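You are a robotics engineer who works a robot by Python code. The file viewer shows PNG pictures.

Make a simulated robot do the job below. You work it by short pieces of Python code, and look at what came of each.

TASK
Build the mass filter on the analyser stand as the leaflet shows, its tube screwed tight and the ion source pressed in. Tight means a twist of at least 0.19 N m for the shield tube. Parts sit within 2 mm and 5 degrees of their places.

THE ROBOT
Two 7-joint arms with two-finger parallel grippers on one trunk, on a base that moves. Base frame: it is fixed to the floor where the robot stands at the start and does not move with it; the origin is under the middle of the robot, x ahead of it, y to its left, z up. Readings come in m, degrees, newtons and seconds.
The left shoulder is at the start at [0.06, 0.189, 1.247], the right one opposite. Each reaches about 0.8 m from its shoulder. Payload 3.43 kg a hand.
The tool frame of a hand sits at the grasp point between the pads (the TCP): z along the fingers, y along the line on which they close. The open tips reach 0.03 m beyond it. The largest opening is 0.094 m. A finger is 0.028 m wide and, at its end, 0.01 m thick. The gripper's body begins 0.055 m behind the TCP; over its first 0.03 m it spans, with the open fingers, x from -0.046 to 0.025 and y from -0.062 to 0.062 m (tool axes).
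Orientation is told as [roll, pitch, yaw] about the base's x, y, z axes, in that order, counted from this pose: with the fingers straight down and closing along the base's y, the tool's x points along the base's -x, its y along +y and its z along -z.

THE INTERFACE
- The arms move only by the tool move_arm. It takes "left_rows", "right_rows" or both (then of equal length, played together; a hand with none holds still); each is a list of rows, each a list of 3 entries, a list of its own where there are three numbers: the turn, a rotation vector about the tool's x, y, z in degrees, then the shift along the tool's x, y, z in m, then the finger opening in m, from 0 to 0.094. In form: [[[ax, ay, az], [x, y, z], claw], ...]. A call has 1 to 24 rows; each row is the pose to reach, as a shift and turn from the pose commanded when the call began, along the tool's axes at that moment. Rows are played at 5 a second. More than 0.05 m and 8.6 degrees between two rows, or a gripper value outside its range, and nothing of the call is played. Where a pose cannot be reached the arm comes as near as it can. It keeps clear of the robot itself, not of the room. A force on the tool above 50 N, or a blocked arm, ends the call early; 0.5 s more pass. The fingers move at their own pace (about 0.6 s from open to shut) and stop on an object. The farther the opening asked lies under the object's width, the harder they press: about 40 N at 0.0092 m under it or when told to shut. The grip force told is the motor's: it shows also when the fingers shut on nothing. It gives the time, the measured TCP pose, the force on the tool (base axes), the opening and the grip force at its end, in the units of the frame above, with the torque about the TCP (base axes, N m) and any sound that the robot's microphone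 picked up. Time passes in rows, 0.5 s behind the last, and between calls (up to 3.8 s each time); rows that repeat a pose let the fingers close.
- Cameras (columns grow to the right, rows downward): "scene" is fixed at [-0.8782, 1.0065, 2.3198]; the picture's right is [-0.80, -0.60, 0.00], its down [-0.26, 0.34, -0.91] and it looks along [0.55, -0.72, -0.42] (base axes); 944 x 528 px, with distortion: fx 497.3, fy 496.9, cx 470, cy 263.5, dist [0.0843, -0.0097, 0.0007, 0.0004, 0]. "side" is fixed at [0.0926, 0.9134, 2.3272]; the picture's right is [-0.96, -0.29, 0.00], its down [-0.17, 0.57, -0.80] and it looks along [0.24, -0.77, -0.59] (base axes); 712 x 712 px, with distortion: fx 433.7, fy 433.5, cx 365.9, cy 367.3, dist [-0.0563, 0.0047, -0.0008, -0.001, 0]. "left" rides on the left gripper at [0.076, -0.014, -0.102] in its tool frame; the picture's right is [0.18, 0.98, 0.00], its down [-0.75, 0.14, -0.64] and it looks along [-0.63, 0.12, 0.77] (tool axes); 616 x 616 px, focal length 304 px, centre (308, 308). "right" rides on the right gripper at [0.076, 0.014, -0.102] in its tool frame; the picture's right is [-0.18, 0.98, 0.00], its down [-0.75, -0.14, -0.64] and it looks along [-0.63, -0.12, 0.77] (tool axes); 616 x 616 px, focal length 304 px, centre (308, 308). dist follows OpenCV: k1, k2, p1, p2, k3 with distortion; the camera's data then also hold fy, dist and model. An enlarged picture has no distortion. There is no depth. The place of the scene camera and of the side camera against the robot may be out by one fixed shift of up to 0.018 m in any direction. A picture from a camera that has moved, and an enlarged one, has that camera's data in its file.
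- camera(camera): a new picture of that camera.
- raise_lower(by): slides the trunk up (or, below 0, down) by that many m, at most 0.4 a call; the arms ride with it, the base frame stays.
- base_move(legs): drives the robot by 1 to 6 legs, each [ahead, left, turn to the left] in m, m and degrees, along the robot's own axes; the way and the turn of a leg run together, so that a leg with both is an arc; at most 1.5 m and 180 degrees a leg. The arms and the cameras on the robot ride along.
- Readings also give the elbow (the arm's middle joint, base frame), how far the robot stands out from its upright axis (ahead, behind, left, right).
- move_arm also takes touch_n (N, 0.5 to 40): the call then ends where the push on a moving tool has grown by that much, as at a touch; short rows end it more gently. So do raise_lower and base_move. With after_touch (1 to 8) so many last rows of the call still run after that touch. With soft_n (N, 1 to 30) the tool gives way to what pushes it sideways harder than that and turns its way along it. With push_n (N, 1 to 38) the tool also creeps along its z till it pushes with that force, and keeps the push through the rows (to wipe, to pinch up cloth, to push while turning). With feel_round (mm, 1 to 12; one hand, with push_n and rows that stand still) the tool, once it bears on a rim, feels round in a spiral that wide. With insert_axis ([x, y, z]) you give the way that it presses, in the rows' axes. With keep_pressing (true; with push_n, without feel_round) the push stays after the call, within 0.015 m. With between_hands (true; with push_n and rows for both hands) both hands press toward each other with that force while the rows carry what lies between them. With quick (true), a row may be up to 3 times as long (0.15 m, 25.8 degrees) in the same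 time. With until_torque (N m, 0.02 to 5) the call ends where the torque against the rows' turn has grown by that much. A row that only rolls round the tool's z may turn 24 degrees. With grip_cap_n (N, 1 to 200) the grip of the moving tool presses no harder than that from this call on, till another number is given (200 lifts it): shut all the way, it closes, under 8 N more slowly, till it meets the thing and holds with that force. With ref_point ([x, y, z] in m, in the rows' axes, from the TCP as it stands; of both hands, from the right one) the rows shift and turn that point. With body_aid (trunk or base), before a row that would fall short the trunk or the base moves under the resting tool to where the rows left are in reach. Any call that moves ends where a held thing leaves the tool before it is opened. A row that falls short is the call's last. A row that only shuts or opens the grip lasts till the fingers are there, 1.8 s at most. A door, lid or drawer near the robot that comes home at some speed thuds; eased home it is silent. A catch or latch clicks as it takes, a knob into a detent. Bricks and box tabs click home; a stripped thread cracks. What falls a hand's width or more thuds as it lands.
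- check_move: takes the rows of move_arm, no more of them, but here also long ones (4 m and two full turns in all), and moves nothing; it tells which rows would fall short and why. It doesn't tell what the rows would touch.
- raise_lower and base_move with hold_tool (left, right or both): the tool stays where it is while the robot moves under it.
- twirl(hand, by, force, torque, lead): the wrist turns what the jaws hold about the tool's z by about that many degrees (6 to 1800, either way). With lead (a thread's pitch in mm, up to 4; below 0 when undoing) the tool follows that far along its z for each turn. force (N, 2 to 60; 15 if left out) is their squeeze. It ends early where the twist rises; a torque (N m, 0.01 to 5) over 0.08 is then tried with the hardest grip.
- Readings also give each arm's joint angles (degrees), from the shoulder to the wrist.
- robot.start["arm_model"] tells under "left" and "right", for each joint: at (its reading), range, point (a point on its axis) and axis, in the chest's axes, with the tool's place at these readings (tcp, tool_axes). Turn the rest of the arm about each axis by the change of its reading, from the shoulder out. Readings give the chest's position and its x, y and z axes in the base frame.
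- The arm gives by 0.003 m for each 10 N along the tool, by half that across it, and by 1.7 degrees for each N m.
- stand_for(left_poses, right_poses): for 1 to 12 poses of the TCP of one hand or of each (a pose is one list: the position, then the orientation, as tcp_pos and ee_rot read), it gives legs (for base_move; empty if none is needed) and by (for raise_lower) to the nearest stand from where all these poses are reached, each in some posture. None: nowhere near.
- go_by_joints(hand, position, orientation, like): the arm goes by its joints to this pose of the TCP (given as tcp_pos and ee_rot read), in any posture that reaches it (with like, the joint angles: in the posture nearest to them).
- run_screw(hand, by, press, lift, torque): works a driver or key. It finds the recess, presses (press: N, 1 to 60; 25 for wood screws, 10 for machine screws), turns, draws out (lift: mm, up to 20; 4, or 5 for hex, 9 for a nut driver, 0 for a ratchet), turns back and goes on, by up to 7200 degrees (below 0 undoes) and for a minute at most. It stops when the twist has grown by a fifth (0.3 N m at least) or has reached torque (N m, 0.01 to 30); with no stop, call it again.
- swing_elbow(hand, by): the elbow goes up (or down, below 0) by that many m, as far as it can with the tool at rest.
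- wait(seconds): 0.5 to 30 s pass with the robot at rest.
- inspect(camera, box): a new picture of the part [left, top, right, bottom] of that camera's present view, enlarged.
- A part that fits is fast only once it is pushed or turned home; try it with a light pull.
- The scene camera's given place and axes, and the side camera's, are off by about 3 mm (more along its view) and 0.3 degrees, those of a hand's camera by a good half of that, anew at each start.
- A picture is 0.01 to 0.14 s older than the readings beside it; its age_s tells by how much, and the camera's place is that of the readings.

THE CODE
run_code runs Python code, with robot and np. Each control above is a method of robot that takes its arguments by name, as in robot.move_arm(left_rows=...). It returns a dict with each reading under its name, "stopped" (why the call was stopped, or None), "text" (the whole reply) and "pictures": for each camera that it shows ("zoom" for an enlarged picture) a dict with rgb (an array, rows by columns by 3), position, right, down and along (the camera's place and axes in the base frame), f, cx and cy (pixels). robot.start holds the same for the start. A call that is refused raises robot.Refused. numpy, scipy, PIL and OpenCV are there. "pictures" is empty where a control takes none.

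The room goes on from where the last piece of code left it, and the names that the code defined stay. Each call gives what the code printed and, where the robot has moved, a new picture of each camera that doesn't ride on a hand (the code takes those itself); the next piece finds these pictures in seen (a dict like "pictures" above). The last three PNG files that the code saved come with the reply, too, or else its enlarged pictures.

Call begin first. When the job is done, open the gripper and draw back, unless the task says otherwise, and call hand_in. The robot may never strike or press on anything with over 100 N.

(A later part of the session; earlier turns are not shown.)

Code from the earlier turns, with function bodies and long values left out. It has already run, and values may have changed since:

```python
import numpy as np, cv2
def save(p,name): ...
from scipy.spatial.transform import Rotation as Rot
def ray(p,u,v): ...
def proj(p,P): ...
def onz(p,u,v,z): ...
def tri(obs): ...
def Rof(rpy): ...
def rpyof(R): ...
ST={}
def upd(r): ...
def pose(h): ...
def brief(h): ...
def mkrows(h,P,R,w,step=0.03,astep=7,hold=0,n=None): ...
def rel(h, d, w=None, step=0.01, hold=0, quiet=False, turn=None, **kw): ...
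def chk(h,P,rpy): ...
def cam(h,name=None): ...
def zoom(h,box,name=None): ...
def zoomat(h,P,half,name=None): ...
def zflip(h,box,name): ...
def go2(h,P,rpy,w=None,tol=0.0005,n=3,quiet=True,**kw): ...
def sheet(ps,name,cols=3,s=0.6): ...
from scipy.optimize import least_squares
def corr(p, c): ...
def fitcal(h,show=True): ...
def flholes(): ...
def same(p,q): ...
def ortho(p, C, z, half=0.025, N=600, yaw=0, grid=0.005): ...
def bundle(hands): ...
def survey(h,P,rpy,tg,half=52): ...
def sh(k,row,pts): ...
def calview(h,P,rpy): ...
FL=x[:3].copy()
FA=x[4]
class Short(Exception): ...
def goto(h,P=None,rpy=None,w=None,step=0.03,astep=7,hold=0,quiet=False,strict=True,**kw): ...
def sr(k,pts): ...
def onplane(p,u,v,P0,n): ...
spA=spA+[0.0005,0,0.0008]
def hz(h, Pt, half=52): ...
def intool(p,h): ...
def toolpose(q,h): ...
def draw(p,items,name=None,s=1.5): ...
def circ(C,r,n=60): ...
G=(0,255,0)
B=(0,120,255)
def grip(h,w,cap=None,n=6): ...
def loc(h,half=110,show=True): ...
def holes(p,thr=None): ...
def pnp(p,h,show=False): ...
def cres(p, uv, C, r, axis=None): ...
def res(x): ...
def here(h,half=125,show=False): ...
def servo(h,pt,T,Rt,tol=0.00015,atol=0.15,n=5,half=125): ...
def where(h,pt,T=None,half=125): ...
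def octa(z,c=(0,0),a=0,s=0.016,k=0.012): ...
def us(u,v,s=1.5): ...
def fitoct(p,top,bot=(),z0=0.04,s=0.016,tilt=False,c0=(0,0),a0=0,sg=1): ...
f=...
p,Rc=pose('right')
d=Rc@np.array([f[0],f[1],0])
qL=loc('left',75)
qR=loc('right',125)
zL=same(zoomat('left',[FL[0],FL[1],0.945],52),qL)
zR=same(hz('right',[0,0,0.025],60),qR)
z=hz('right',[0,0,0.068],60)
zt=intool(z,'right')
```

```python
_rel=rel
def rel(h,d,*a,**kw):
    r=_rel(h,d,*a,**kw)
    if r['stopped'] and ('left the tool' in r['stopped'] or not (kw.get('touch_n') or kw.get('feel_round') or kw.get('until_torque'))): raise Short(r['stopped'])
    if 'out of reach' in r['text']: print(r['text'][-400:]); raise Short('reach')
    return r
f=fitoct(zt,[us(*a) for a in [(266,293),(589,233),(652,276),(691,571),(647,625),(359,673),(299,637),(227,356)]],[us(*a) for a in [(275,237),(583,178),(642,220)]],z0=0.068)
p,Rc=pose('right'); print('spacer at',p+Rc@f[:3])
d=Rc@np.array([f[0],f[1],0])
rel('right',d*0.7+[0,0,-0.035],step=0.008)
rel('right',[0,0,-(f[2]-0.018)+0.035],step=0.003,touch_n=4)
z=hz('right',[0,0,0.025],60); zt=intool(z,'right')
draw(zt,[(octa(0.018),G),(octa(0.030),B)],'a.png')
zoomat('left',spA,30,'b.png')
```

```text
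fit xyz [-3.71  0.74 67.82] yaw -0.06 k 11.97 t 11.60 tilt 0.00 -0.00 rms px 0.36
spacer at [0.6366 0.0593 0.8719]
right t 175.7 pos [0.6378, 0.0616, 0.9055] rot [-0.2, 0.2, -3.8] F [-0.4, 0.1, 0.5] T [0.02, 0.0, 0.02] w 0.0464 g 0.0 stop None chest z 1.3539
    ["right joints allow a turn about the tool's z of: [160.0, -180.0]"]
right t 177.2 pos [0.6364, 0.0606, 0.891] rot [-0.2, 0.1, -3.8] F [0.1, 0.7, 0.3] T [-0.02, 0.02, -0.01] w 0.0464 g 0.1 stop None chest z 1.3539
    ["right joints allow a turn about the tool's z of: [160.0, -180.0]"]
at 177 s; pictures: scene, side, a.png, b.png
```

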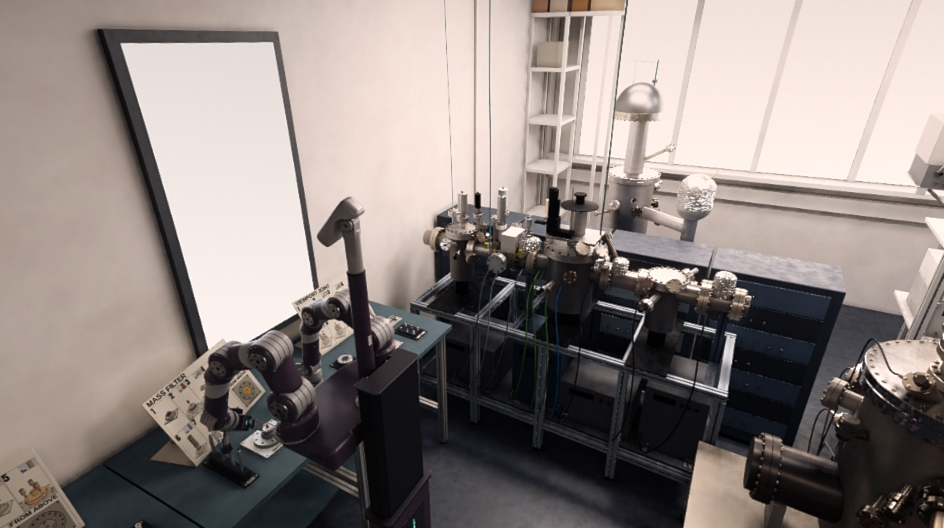

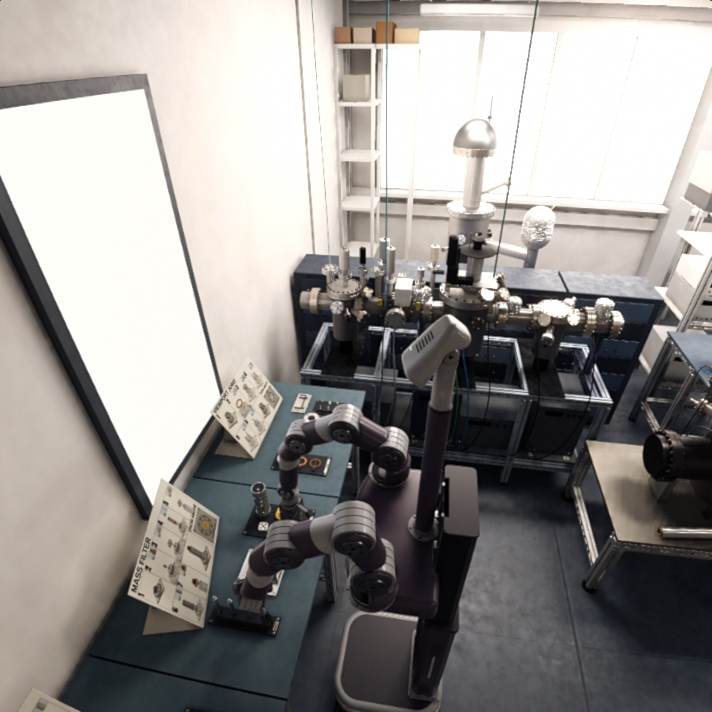

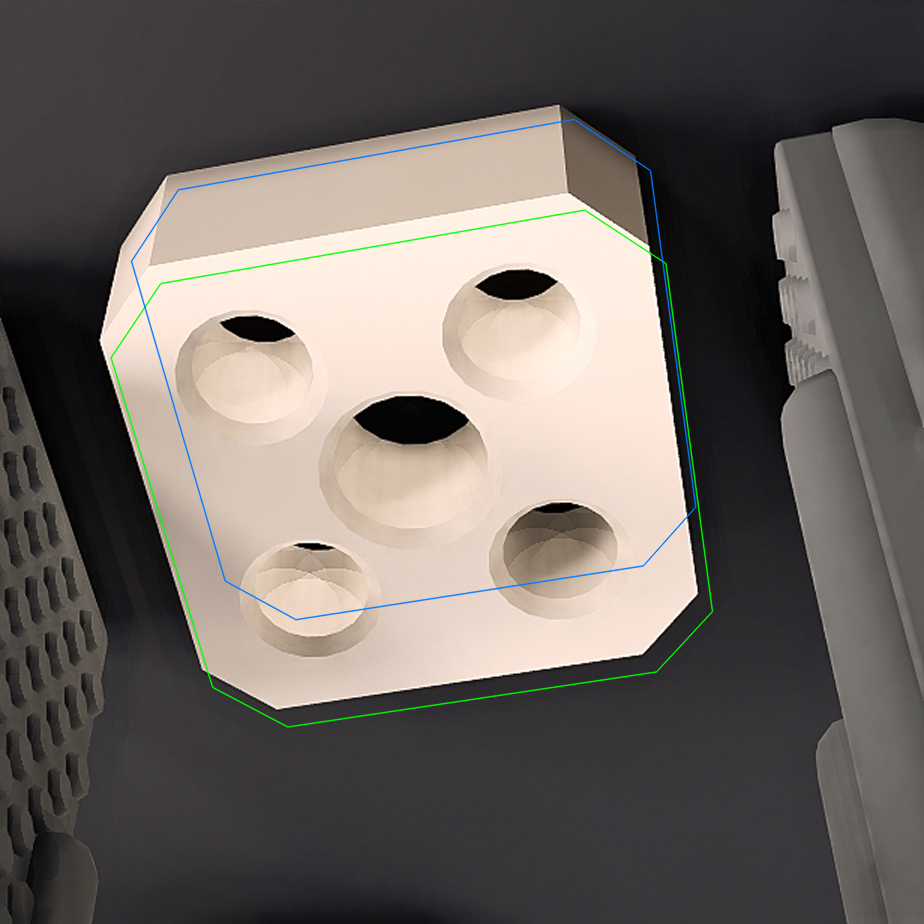

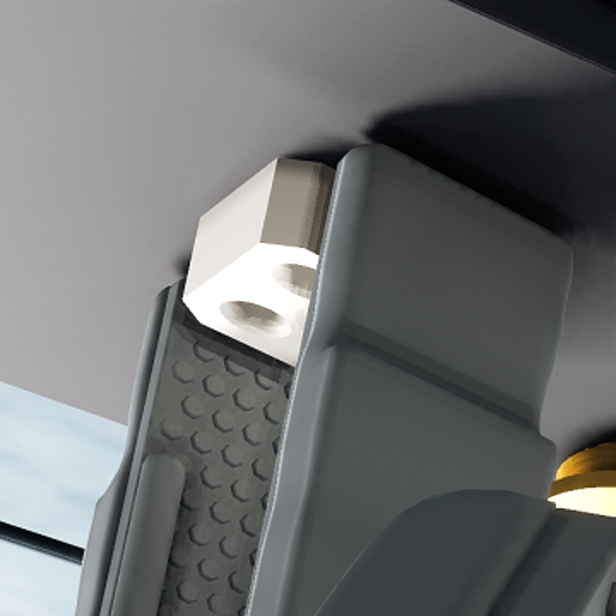

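```python
f=fitoct(zt,[us(*a) for a in [(149,266),(569,193),(650,245),(697,593),(642,654),(277,709),(203,670),(102,342)]],[us(*a) for a in [(167,176),(559,105),(636,157)]],z0=0.018)
def edgefit(p,x0,s=0.016,k=0.012,t=0.012,use=None,tilt=False,name=None):
    pass
rel('right',[0,0,-0.008],step=0.001,touch_n=2.5)
z=hz('right',[0,0,0.025],60); ztA=intool(z,'right'); a=draw(ztA,[(octa(0.0155,f[:2]),G)])
rel('right',[0,0,0.002],step=0.002)
grip('right',0.0,35)
z=hz('right',[0,0,0.025],60); ztB=intool(z,'right'); b=draw(ztB,[(octa(0.017,f[:2]),G)])
rel('right',[0,0,0.005],step=0.002,hold=2)
z=hz('right',[0,0,0.025],60); ztC=intool(z,'right'); c=draw(ztC,[(octa(0.017,f[:2]),G)])
save(a,'a.png'); sheet([b,c],'b.png',2,1)
```

```text
fit xyz [ 0.3  -0.7  19.68] yaw -0.07 k 11.99 t 11.84 tilt 0.00 -0.00 rms px 0.44
right t 178.7 pos [0.637, 0.061, 0.8873] rot [-0.2, 0.2, -3.8] F [0.1, 1.0, -0.4] T [0.01, -0.01, -0.01] w 0.0464 g 0.2 stop stopped in row 5 (right hand): the force on the tool changed by as much as was asked; the commanded pose now lies on the row's line, as far along as the tool got chest z 1.3542
    ["right joints allow a turn about the tool's z of: [160.0, -180.0]", "stopped in row 5 (right hand): the force on the tool changed by as much as was asked; the commanded pose now lies on the row's line, as far along as the tool got"]
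right t 179.3 pos [0.6402, 0.0601, 0.8892] rot [-0.2, 0.2, -3.8] F [-0.3, 0.2, -0.3] T [-0.03, -0.04, 0.0] w 0.0464 g 0.1 stop None chest z 1.3542
    ["right joints allow a turn about the tool's z of: [160.0, -180.0]"]
right t 181.3 pos [0.6399, 0.0597, 0.8896] rot [-0.3, 0.3, -3.8] F [-0.3, -0.3, 0.2] T [-0.02, 0.01, 0.01] w 0.0316 g 31.7 stop None chest z 1.3542
    ["right joints allow a turn about the tool's z of: [160.0, -180.0]"]
right t 182.4 pos [0.6371, 0.0597, 0.8947] rot [-0.3, 0.3, -3.8] F [-0.3, -0.2, 0.2] T [0.0, 0.01, -0.01] w 0.0316 g 31.8 stop None chest z 1.3542
    ["right joints allow a turn about the tool's z of: [160.0, -180.0]"]
at 182 s; pictures: scene, side, a.png, b.png
```

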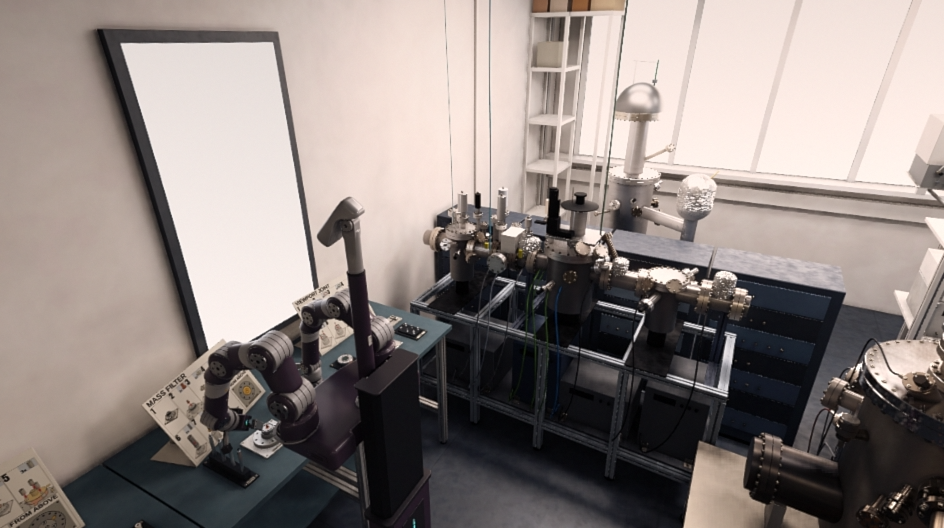

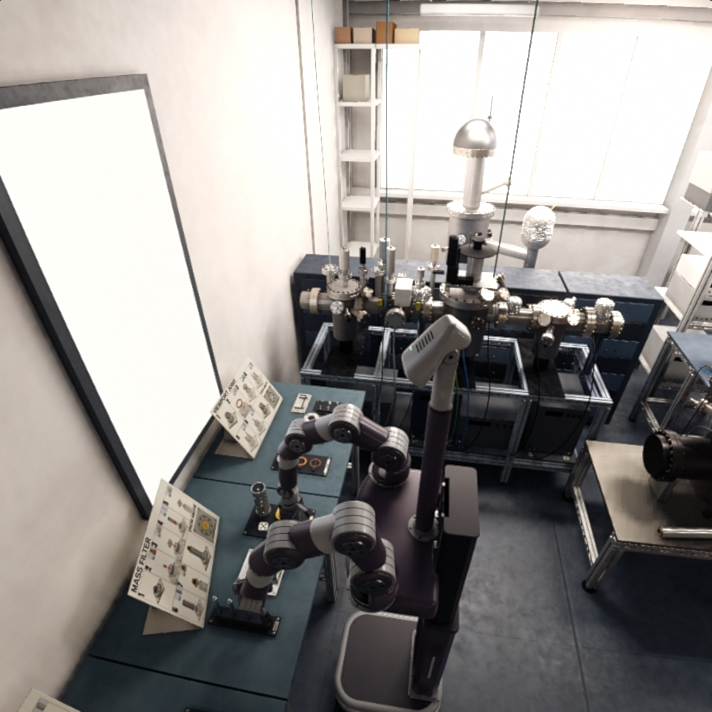

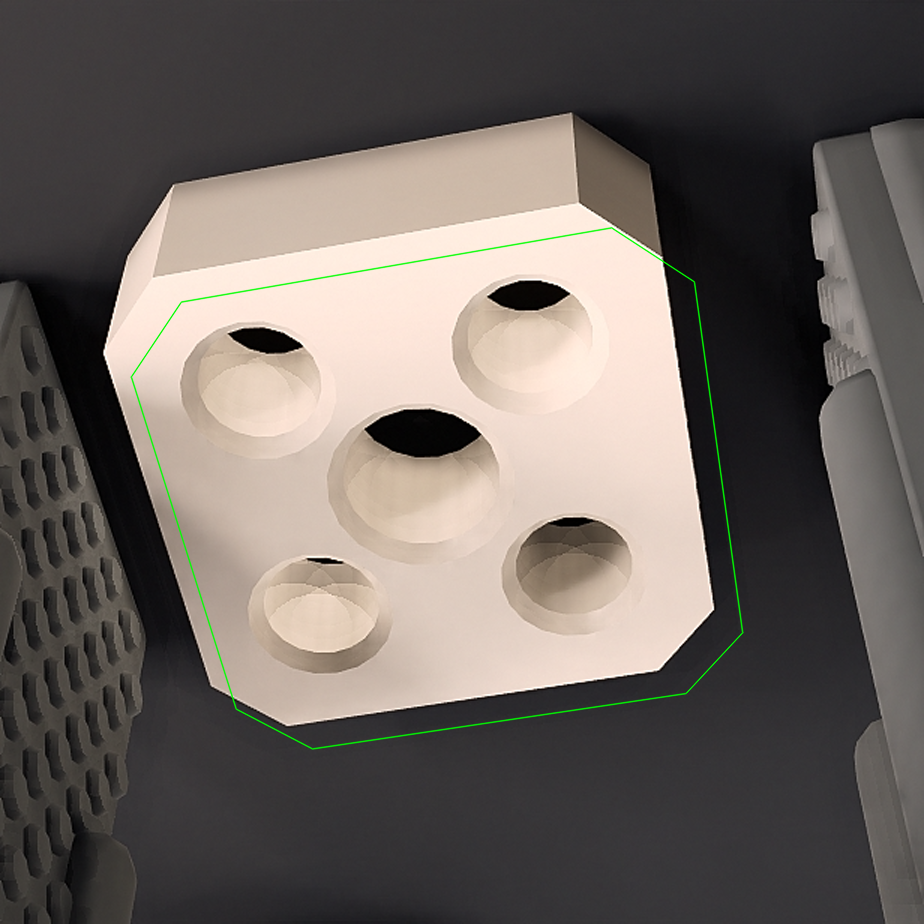

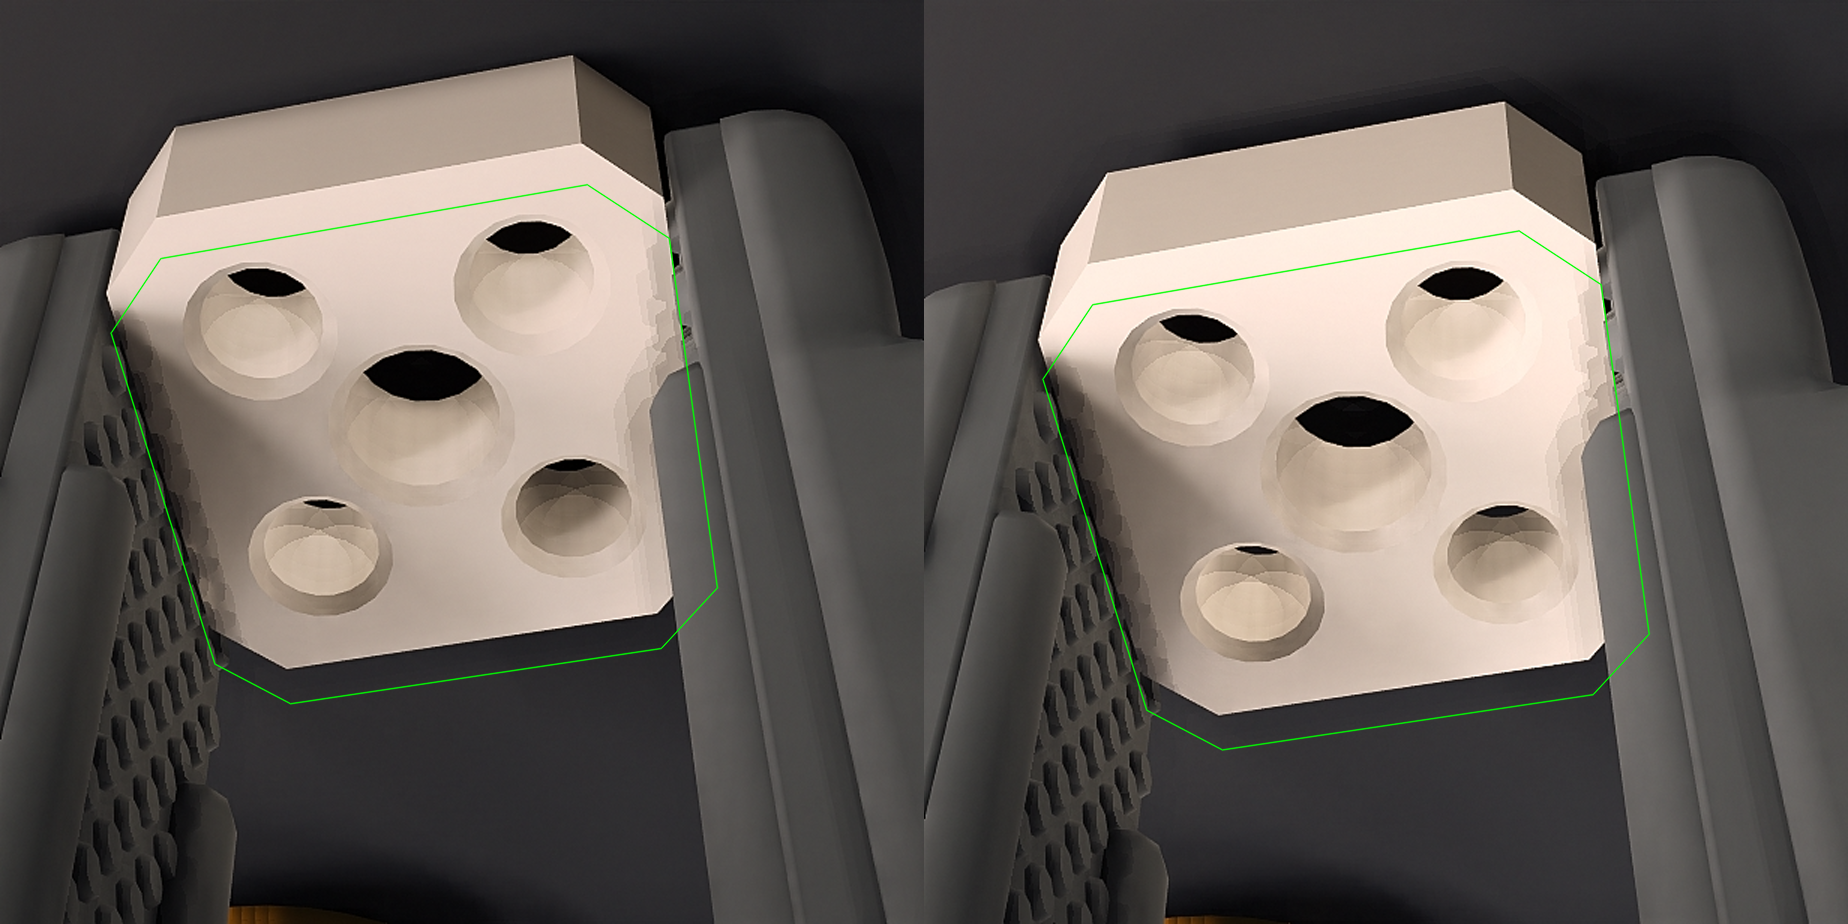

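```python
fA=fitoct(ztA,[us(*a) for a in [(153,277),(579,203),(662,257),(714,609),(659,670),(287,725),(211,686),(104,353)]],[us(*a) for a in [(174,185),(573,113),(650,165)]],z0=0.016)
cor=[(1088-924,264),(1512-924,189),(1595-924,243),(1589-924,660),(1219-924,715),(1039-924,340)]; corb=[(1107-924,173),(1505-924,102),(1582-924,153)]
fC=fitoct(ztC,[us(*a) for a in cor],[us(*a) for a in corb],z0=0.017,c0=(0.002,-0.001),tilt=True)
upd(robot.wait(seconds=3)); brief('right')
rel('right',[0,0,0.012],step=0.003)
zt=intool(hz('right',[0,0,0.025],60),'right'); 
assert ST['right_width']>0.03
a=draw(zt,[(octa(fC[2],fC[:2],fC[3]),G)])
goto('right',[0.637,0.07,0.98],[0,0,-3],step=0.015,quiet=True)
goto('right',[FL[0],FL[1],0.985],[0,0,FA],step=0.02,hold=2)
upd(robot.wait(seconds=0.5))
qL=loc('left',75); qR=loc('right',125)
zL=same(zoomat('left',[FL[0],FL[1],0.945],52),qL)
zR=same(hz('right',[0,0,0.025],60),qR); zt=intool(zR,'right')
b=draw(zt,[(octa(fC[2],fC[:2],fC[3]),G)])
sheet([a,b],'a.png',2,1)
tp,tR=toolpose(qR,'right')
draw(zL,[(octa(fC[2],fC[:2],fC[3])@tR.T+tp,G),(octa(fC[2]+0.012,fC[:2],fC[3])@tR.T+tp,B)],'b.png')
```

```text
fit xyz [ 1.24 -2.2  17.08] yaw -0.03 k 12.00 t 11.84 tilt -0.00 -0.00 rms px 0.26
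fit xyz [ 1.93 -0.65 18.59] yaw -0.18 k 12.00 t 11.99 tilt -0.25 -0.36 rms px 0.26
right t 185.4 pos [0.6371, 0.0597, 0.8947] rot [-0.3, 0.3, -3.8] F [0.1, -0.7, -1.1] T [-0.03, -0.04, 0.0] w 0.0316 g 31.6 stop None chest z 1.3542
right t 186.8 pos [0.6383, 0.0609, 0.9069] rot [-0.3, 0.3, -3.8] F [-0.2, -0.7, 0.2] T [0.01, -0.03, 0.01] w 0.0316 g 31.7 stop None chest z 1.3542
    ["right joints allow a turn about the tool's z of: [160.0, -180.0]"]
right t 190.9 pos [0.6678, 0.2645, 0.9873] rot [0.0, 0.1, 7.8] F [0.6, -0.7, 0.9] T [-0.01, 0.01, 0.01] w 0.0316 g 31.7 stop None chest z 1.3535
    ["right joints allow a turn about the tool's z of: [140.0, -190.0]"]
pnp left n 6 rms mm 0.007 shift [-0.45  0.87  0.63] deg [-0.08 -0.08 -0.03]
pnp right n 5 rms mm 0.012 shift [-0.42  0.07  1.05] deg [ 0.01 -0.   -0.06]
at 191 s; pictures: scene, side, a.png, b.png
```

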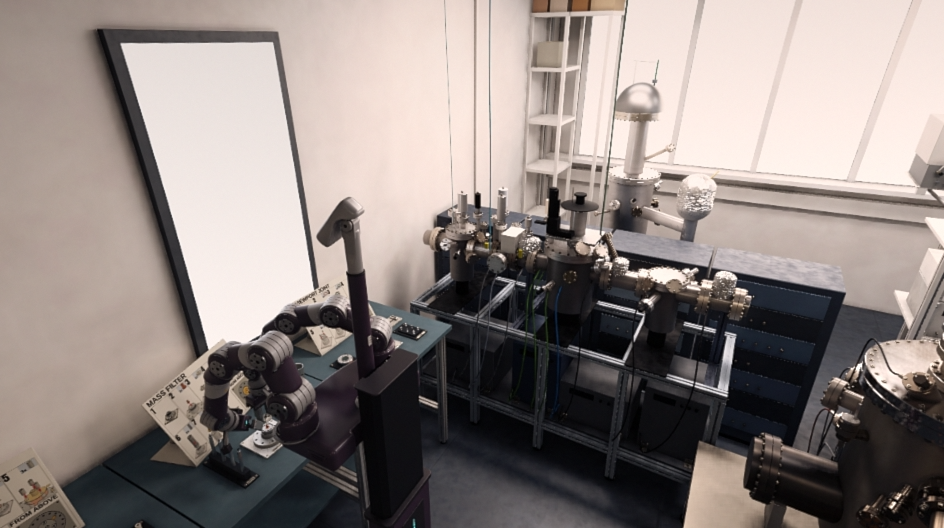

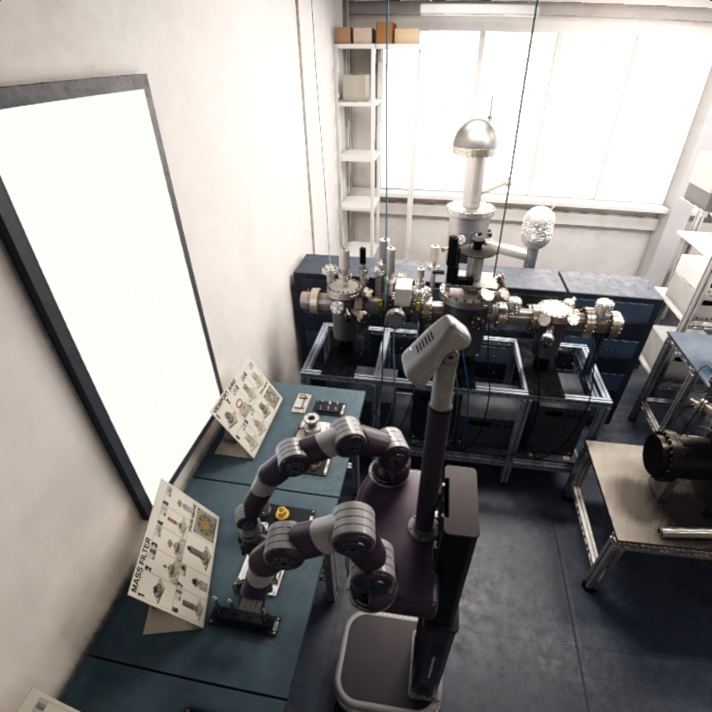

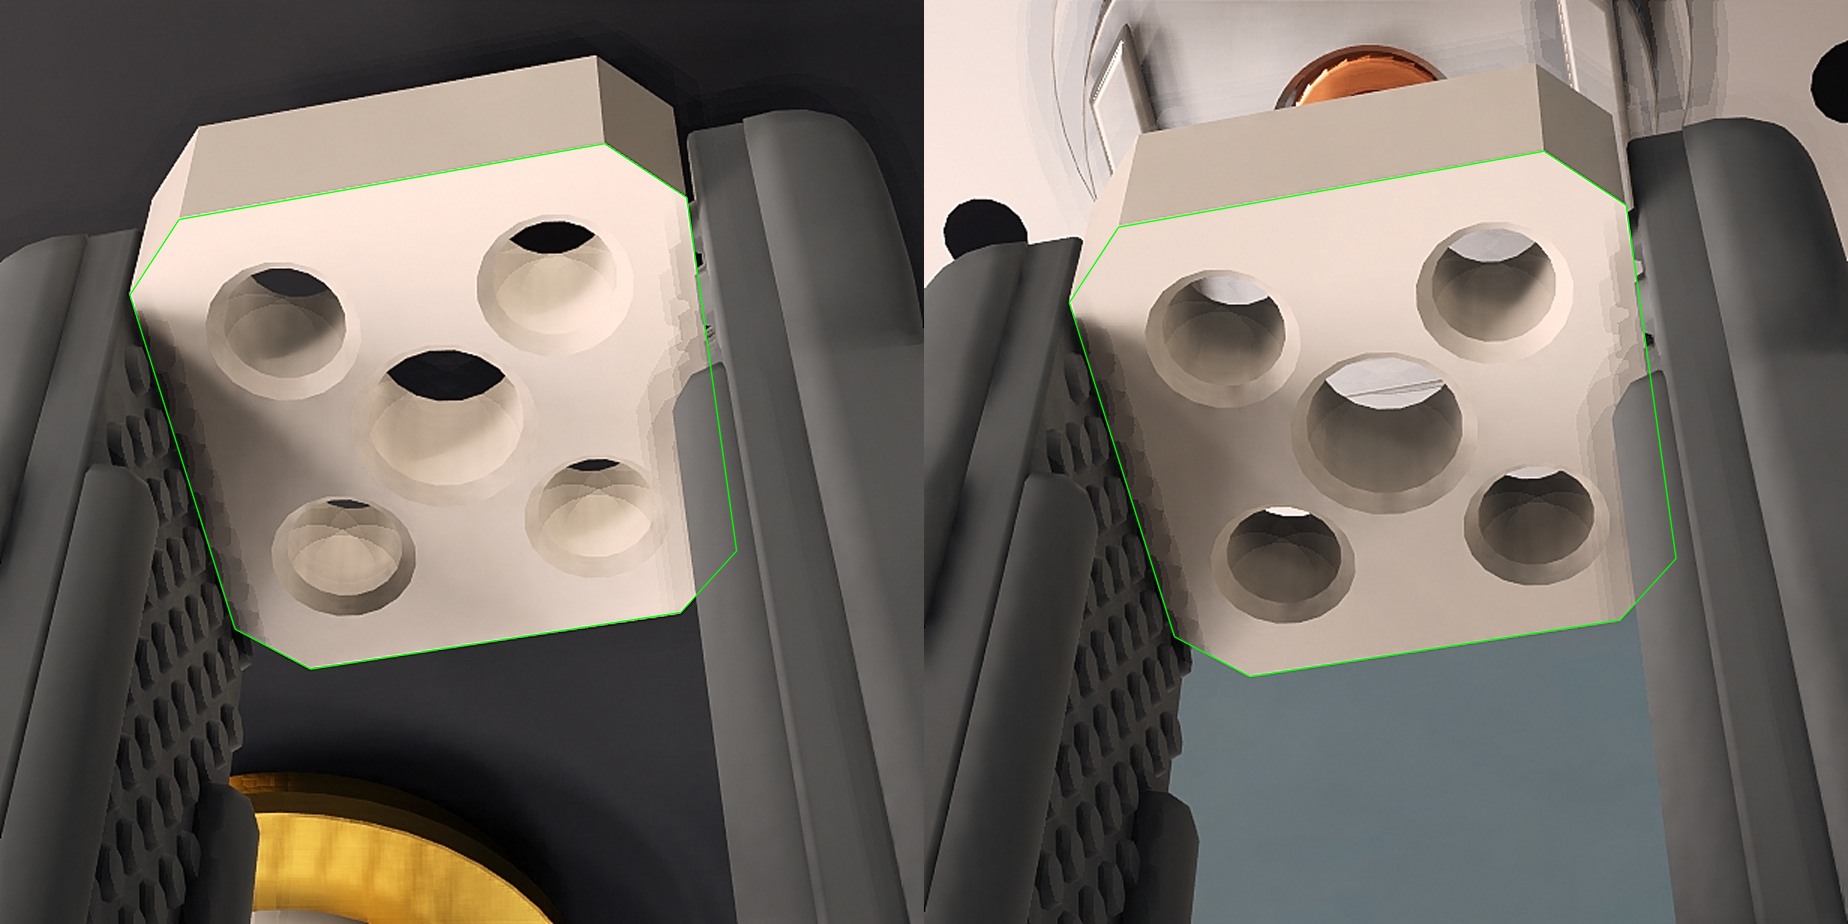

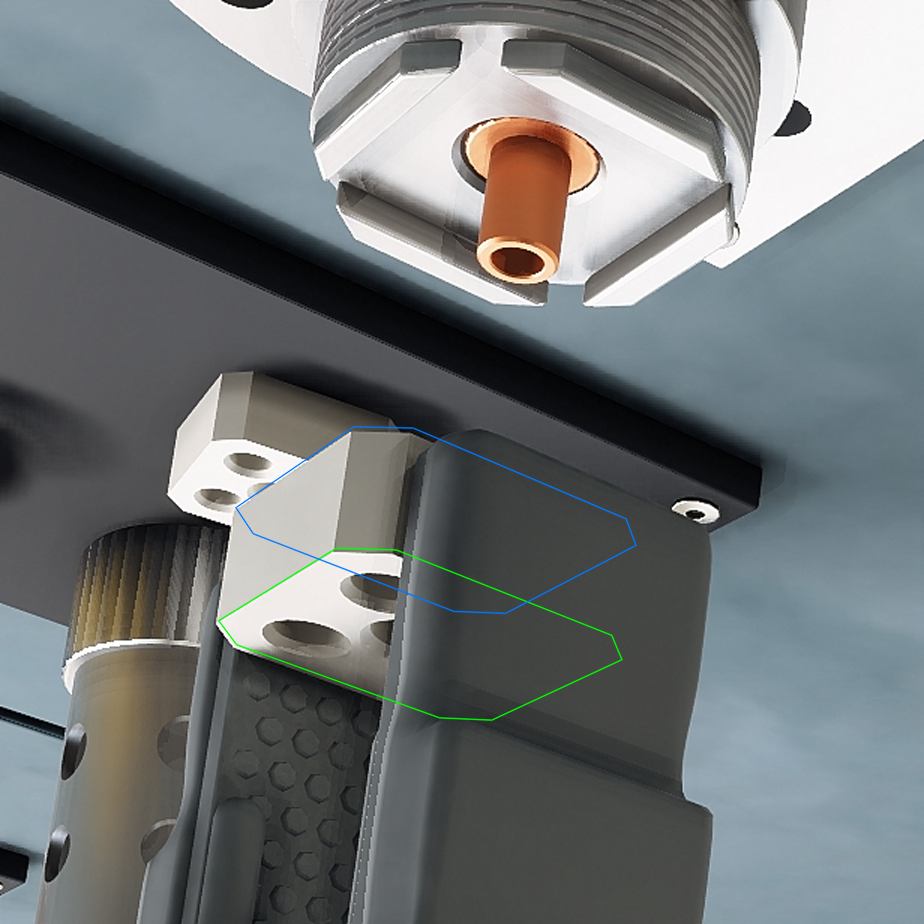

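```python
spP=np.array([0.0020,-0.00065,0.0303])
def track(h,d,pt,**kw):
    global lastP
    rel(h,d,quiet=True,**kw); tp,tR,q=here(h); P=tp+tR@pt
    print('cmd',(np.array(d)*1000).round(1),'err',((P-lastP-d)*1000).round(2),'abs',((P-FL)*1000).round(2),'rpy',rpyof(tR).round(2),kw,'chest',ST['chest position']); lastP=P
tp,tR,q=here('right'); lastP=tp+tR@spP
for i in range(3): track('right',np.array([0,0,-0.002]),spP,step=0.002)
for i in range(3): track('right',np.array([0,0,-0.002]),spP,step=0.0005)
for i in range(3): track('right',np.array([0,0,-0.002]),spP,step=0.0005,touch_n=5)
for i in range(3): track('right',np.array([0.0005,0,0]),spP,step=0.0005)
for i in range(2): track('right',np.array([0.0,0,0]),spP,step=0.0005)
for i in range(3): track('right',np.array([0,0,0.002]),spP,step=0.0005)
for i in range(2): track('right',np.array([0,0,-0.005]),spP,step=0.0005,hold=4)
```

```text
cmd [ 0.  0. -2.] err [ 0.89 -0.44 -0.75] abs [-6.04  1.45 75.67] rpy [0.13 0.08 7.8 ] {'step': 0.002} chest [0.2015, 0.192, 1.354]
cmd [ 0.  0. -2.] err [0.67 0.02 0.12] abs [-5.36  1.47 73.79] rpy [0.13 0.07 7.78] {'step': 0.002} chest [0.2015, 0.192, 1.354]
cmd [ 0.  0. -2.] err [ 0.11  0.37 -0.43] abs [-5.25  1.84 71.36] rpy [0.14 0.14 7.79] {'step': 0.002} chest [0.2015, 0.192, 1.354]
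cmd [ 0.  0. -2.] err [ 0.66 -1.58  0.09] abs [-4.6   0.26 69.44] rpy [0.15 0.07 7.82] {'step': 0.0005} chest [0.2014, 0.192, 1.354]
cmd [ 0.  0. -2.] err [-0.6  -0.13  0.29] abs [-5.2   0.13 67.73] rpy [0.14 0.1  7.78] {'step': 0.0005} chest [0.2014, 0.192, 1.354]
cmd [ 0.  0. -2.] err [ 0.39 -0.5  -0.08] abs [-4.81 -0.37 65.66] rpy [ 0.09 -0.02  7.79] {'step': 0.0005} chest [0.2014, 0.192, 1.354]
cmd [ 0.  0. -2.] err [-0.28  0.18 -0.24] abs [-5.09 -0.19 63.42] rpy [0.11 0.08 7.79] {'step': 0.0005, 'touch_n': 5} chest [0.2015, 0.192, 1.354]
cmd [ 0.  0. -2.] err [0.08 0.5  0.66] abs [-5.01  0.31 62.08] rpy [0.1  0.11 7.79] {'step': 0.0005, 'touch_n': 5} chest [0.2014, 0.192, 1.354]
cmd [ 0.  0. -2.] err [-0.67 -0.16 -0.26] abs [-5.68  0.15 59.82] rpy [0.1 0.1 7.8] {'step': 0.0005, 'touch_n': 5} chest [0.2015, 0.192, 1.354]
cmd [0.5 0.  0. ] err [ 0.7   0.14 -0.7 ] abs [-4.48  0.29 59.12] rpy [0.07 0.16 7.78] {'step': 0.0005} chest [0.2015, 0.192, 1.354]
cmd [0.5 0.  0. ] err [-0.78  0.27  0.54] abs [-4.77  0.55 59.67] rpy [0.15 0.03 7.8 ] {'step': 0.0005} chest [0.2014, 0.192, 1.354]
cmd [0.5 0.  0. ] err [ 0.52 -0.7  -0.08] abs [-3.75 -0.14 59.59] rpy [0.09 0.08 7.79] {'step': 0.0005} chest [0.2014, 0.192, 1.354]
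cmd [0. 0. 0.] err [ 0.15 -0.11 -0.04] abs [-3.6  -0.26 59.55] rpy [0.09 0.06 7.79] {'step': 0.0005} chest [0.2014, 0.192, 1.354]
cmd [0. 0. 0.] err [-0.03  0.01 -0.04] abs [-3.63 -0.25 59.51] rpy [0.1  0.07 7.79] {'step': 0.0005} chest [0.2014, 0.192, 1.354]
cmd [0. 0. 2.] err [0.06 1.09 0.04] abs [-3.57  0.84 61.55] rpy [0.2  0.09 7.8 ] {'step': 0.0005} chest [0.2014, 0.1921, 1.354]
cmd [0. 0. 2.] err [ 0.25  0.29 -1.14] abs [-3.32  1.13 62.41] rpy [0.11 0.12 7.81] {'step': 0.0005} chest [0.2014, 0.192, 1.354]
cmd [0. 0. 2.] err [ 0.5  -0.49 -0.36] abs [-2.83  0.64 64.05] rpy [0.12 0.13 7.78] {'step': 0.0005} chest [0.2015, 0.192, 1.354]
cmd [ 0.  0. -5.] err [-0.55 -0.58  1.67] abs [-3.38  0.07 60.72] rpy [0.13 0.1  7.8 ] {'step': 0.0005, 'hold': 4} chest [0.2014, 0.192, 1.354]
cmd [ 0.  0. -5.] err [-0.21 -0.73 -0.34] abs [-3.58 -0.66 55.38] rpy [0.12 0.06 7.79] {'step': 0.0005, 'hold': 4} chest [0.2014, 0.192, 1.354]
at 211 s; pictures: scene, side, 462_zoom.png, 465_zoom.png, 468_zoom.png
```

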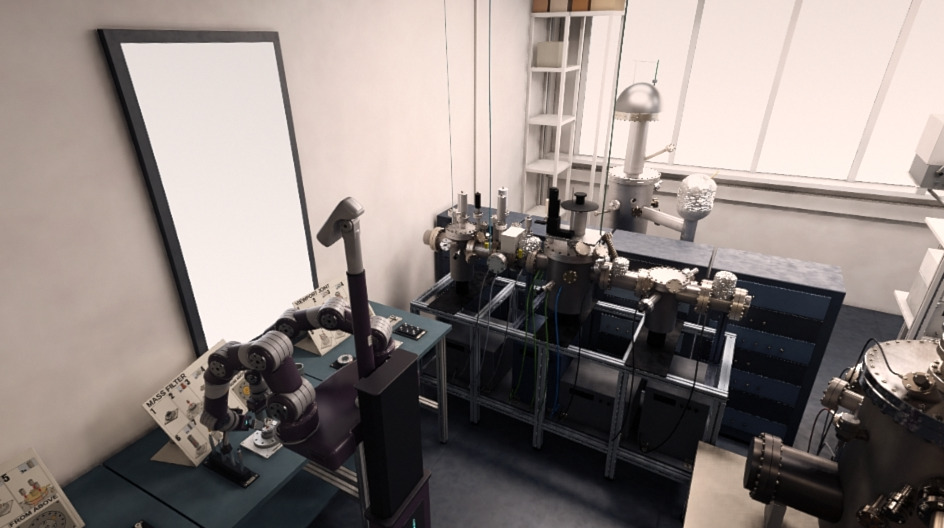

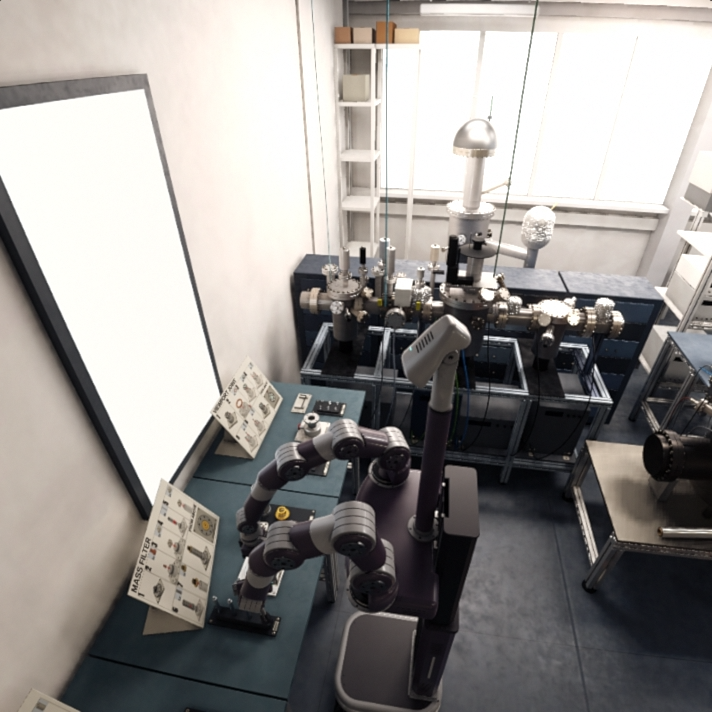

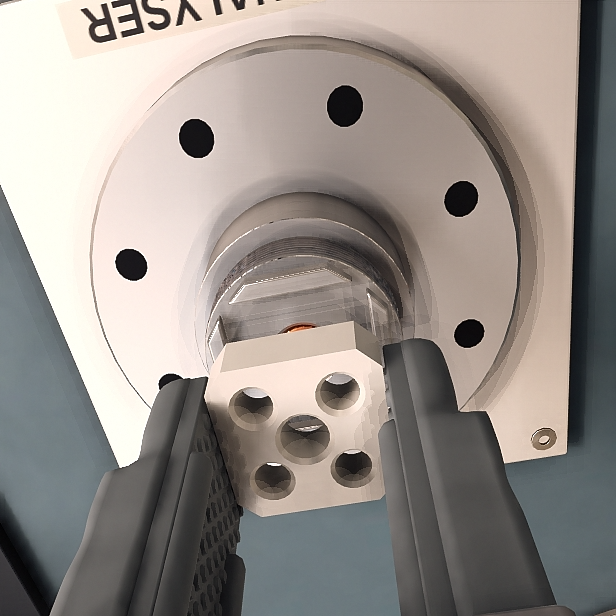

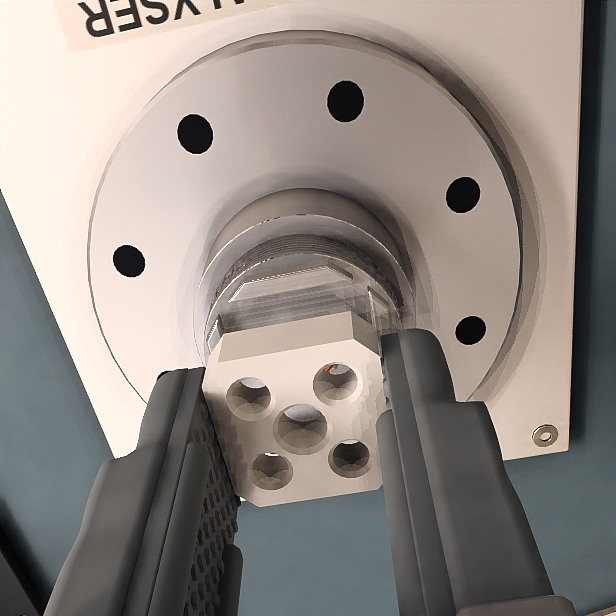

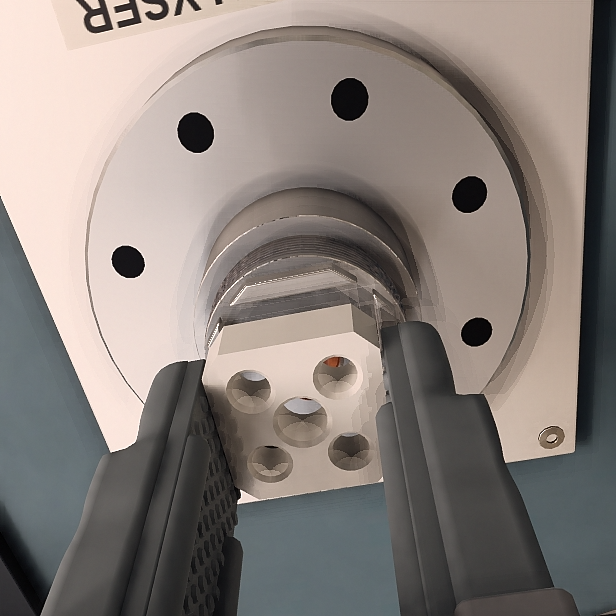

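```python
def servo(h,pt,T,Rt,tol=0.0003,atol=0.4,n=6,half=125,ztol=0.001):
    pt=np.array(pt,float); T=np.array(T,float)
    if np.ndim(Rt)==1: Rt=Rof(Rt)
    for i in range(n+1):
        tp,tR,q=here(h,half); P=tp+tR@pt; rv=Rot.from_matrix(Rt@tR.T).as_rotvec(degrees=True)
        e=T-P; print('  err mm',(e*1000).round(2),'deg',rv.round(2))
        if (np.linalg.norm(e[:2])<tol and abs(e[2])<ztol and np.linalg.norm(rv)<atol) or i==n: return tp,tR,q
        if np.linalg.norm(rv)<atol*0.7: rv=np.zeros(3); d=e.copy()
        else: d=(T-Rt@pt)-tp
        if abs(e[2])<ztol*0.5: d[2]=0
        rel(h,d,turn=rv,step=0.006,quiet=True)
def brief(h):
    print(h,'t',ST['clock'],'pos',ST[h+'_tcp_pos'],'rot',ST[h+'_ee_rot'],'F',ST[h+'_force'],'T',ST[h+'_torque'],'w',ST[h+'_width'],'g',ST[h+'_grip_force'],'stop',ST['stopped'])
    extra=[l for l in ST['text'].split('\n') if not any(l.startswith(k) for k in ['clock','left_','right_','trunk travel','robot x','stands out','chest ','left joints allow','right joints allow']) and l!=ST['stopped']]
    if extra: print('   ',extra)
servo('right',spP,[FL[0],FL[1]+0.0001,0.9265],[0,0,FA-0.15])
rel('right',[0,0,-0.008],step=0.002,touch_n=4)
P,tp,tR,q=where('right',spP)
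zL=zoomat('left',[FL[0],FL[1],0.92],52,'a.png'); save(q,'b.png')
```

```text
err mm [ 3.59  0.78 -6.94] deg [-0.12 -0.08  0.02]
  err mm [-0.09  0.09  0.46] deg [-0.07 -0.1   0.01]
right t 212.5 pos [0.6747, 0.2636, 0.9481] rot [0.0, 0.1, 7.8] F [-0.3, 0.1, -0.4] T [-0.03, 0.0, -0.03] w 0.0316 g 31.9 stop None
  point [0.6717 0.2631 0.9187] off axis mm [0.19 0.5 ] rpy [0.12 0.12 7.8 ]
at 213 s; pictures: scene, side, a.png, b.png
```

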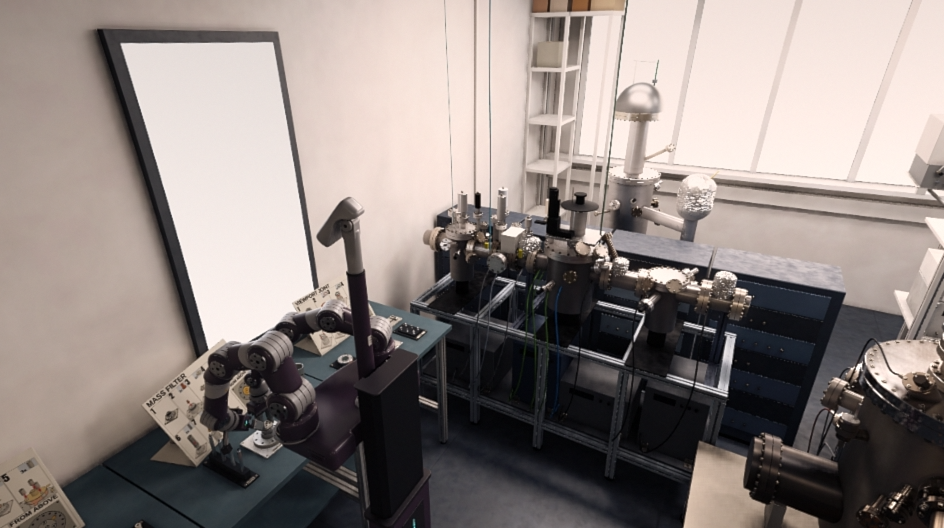

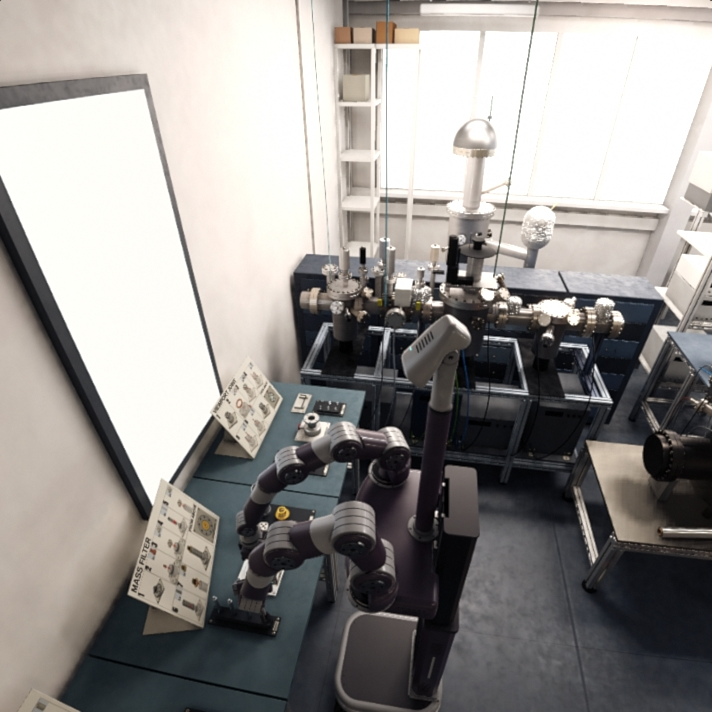

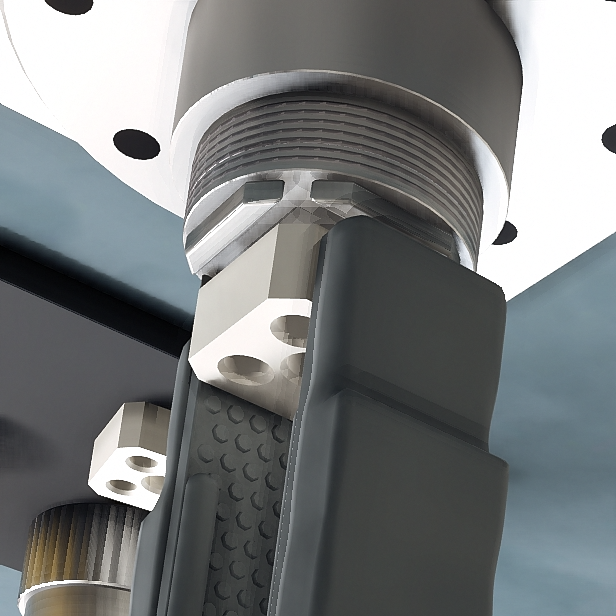

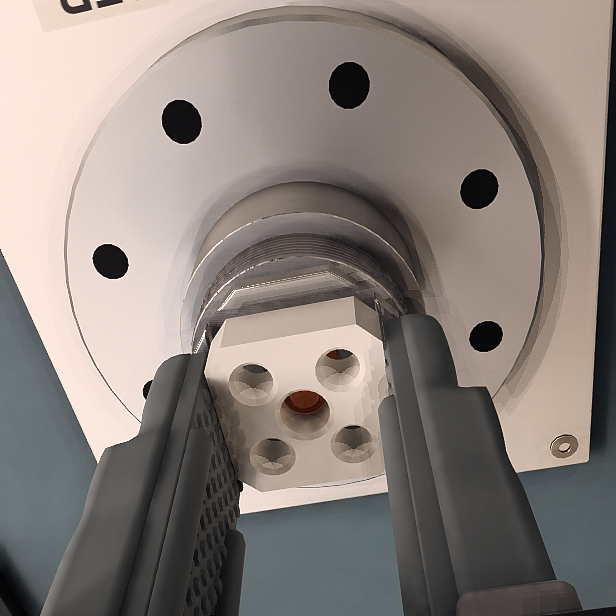

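```python
servo('right',spP,[FL[0],FL[1],0.9178],[0,0,FA-0.15],tol=0.00025)
rel('right',[0,0,-0.007],step=0.001,touch_n=4)
P,tp,tR,q=where('right',spP)
zL=zoomat('left',[FL[0],FL[1],0.92],52,'a.png'); zoomat('right',[FL[0],FL[1],0.92],52,'b.png')
```

```text
err mm [-0.18 -0.5  -0.91] deg [-0.1  -0.14  0.01]
  err mm [-0.15 -0.66  0.35] deg [-0.09 -0.19  0.01]
  err mm [-0.45 -0.86  0.19] deg [-0.13 -0.14  0.01]
  err mm [0.37 0.84 0.02] deg [-0.12 -0.06  0.  ]
  err mm [0.38 0.79 0.14] deg [-0.11 -0.09  0.02]
  err mm [0.23 0.54 0.1 ] deg [-0.11 -0.08  0.01]
  err mm [-0.69 -0.4   0.3 ] deg [-0.12 -0.11  0.02]
right t 216.6 pos [0.6751, 0.2645, 0.9449] rot [0.0, 0.1, 7.8] F [0.0, 0.0, -0.1] T [-0.03, 0.0, 0.0] w 0.0316 g 32.2 stop stopped in row 6 (right hand): the force on the tool changed by as much as was asked; the commanded pose now lies on the row's line, as far along as the tool got
  point [0.6724 0.2634 0.9152] off axis mm [0.92 0.74] rpy [0.13 0.1  7.79]
at 217 s; pictures: scene, side, a.png, b.png
```

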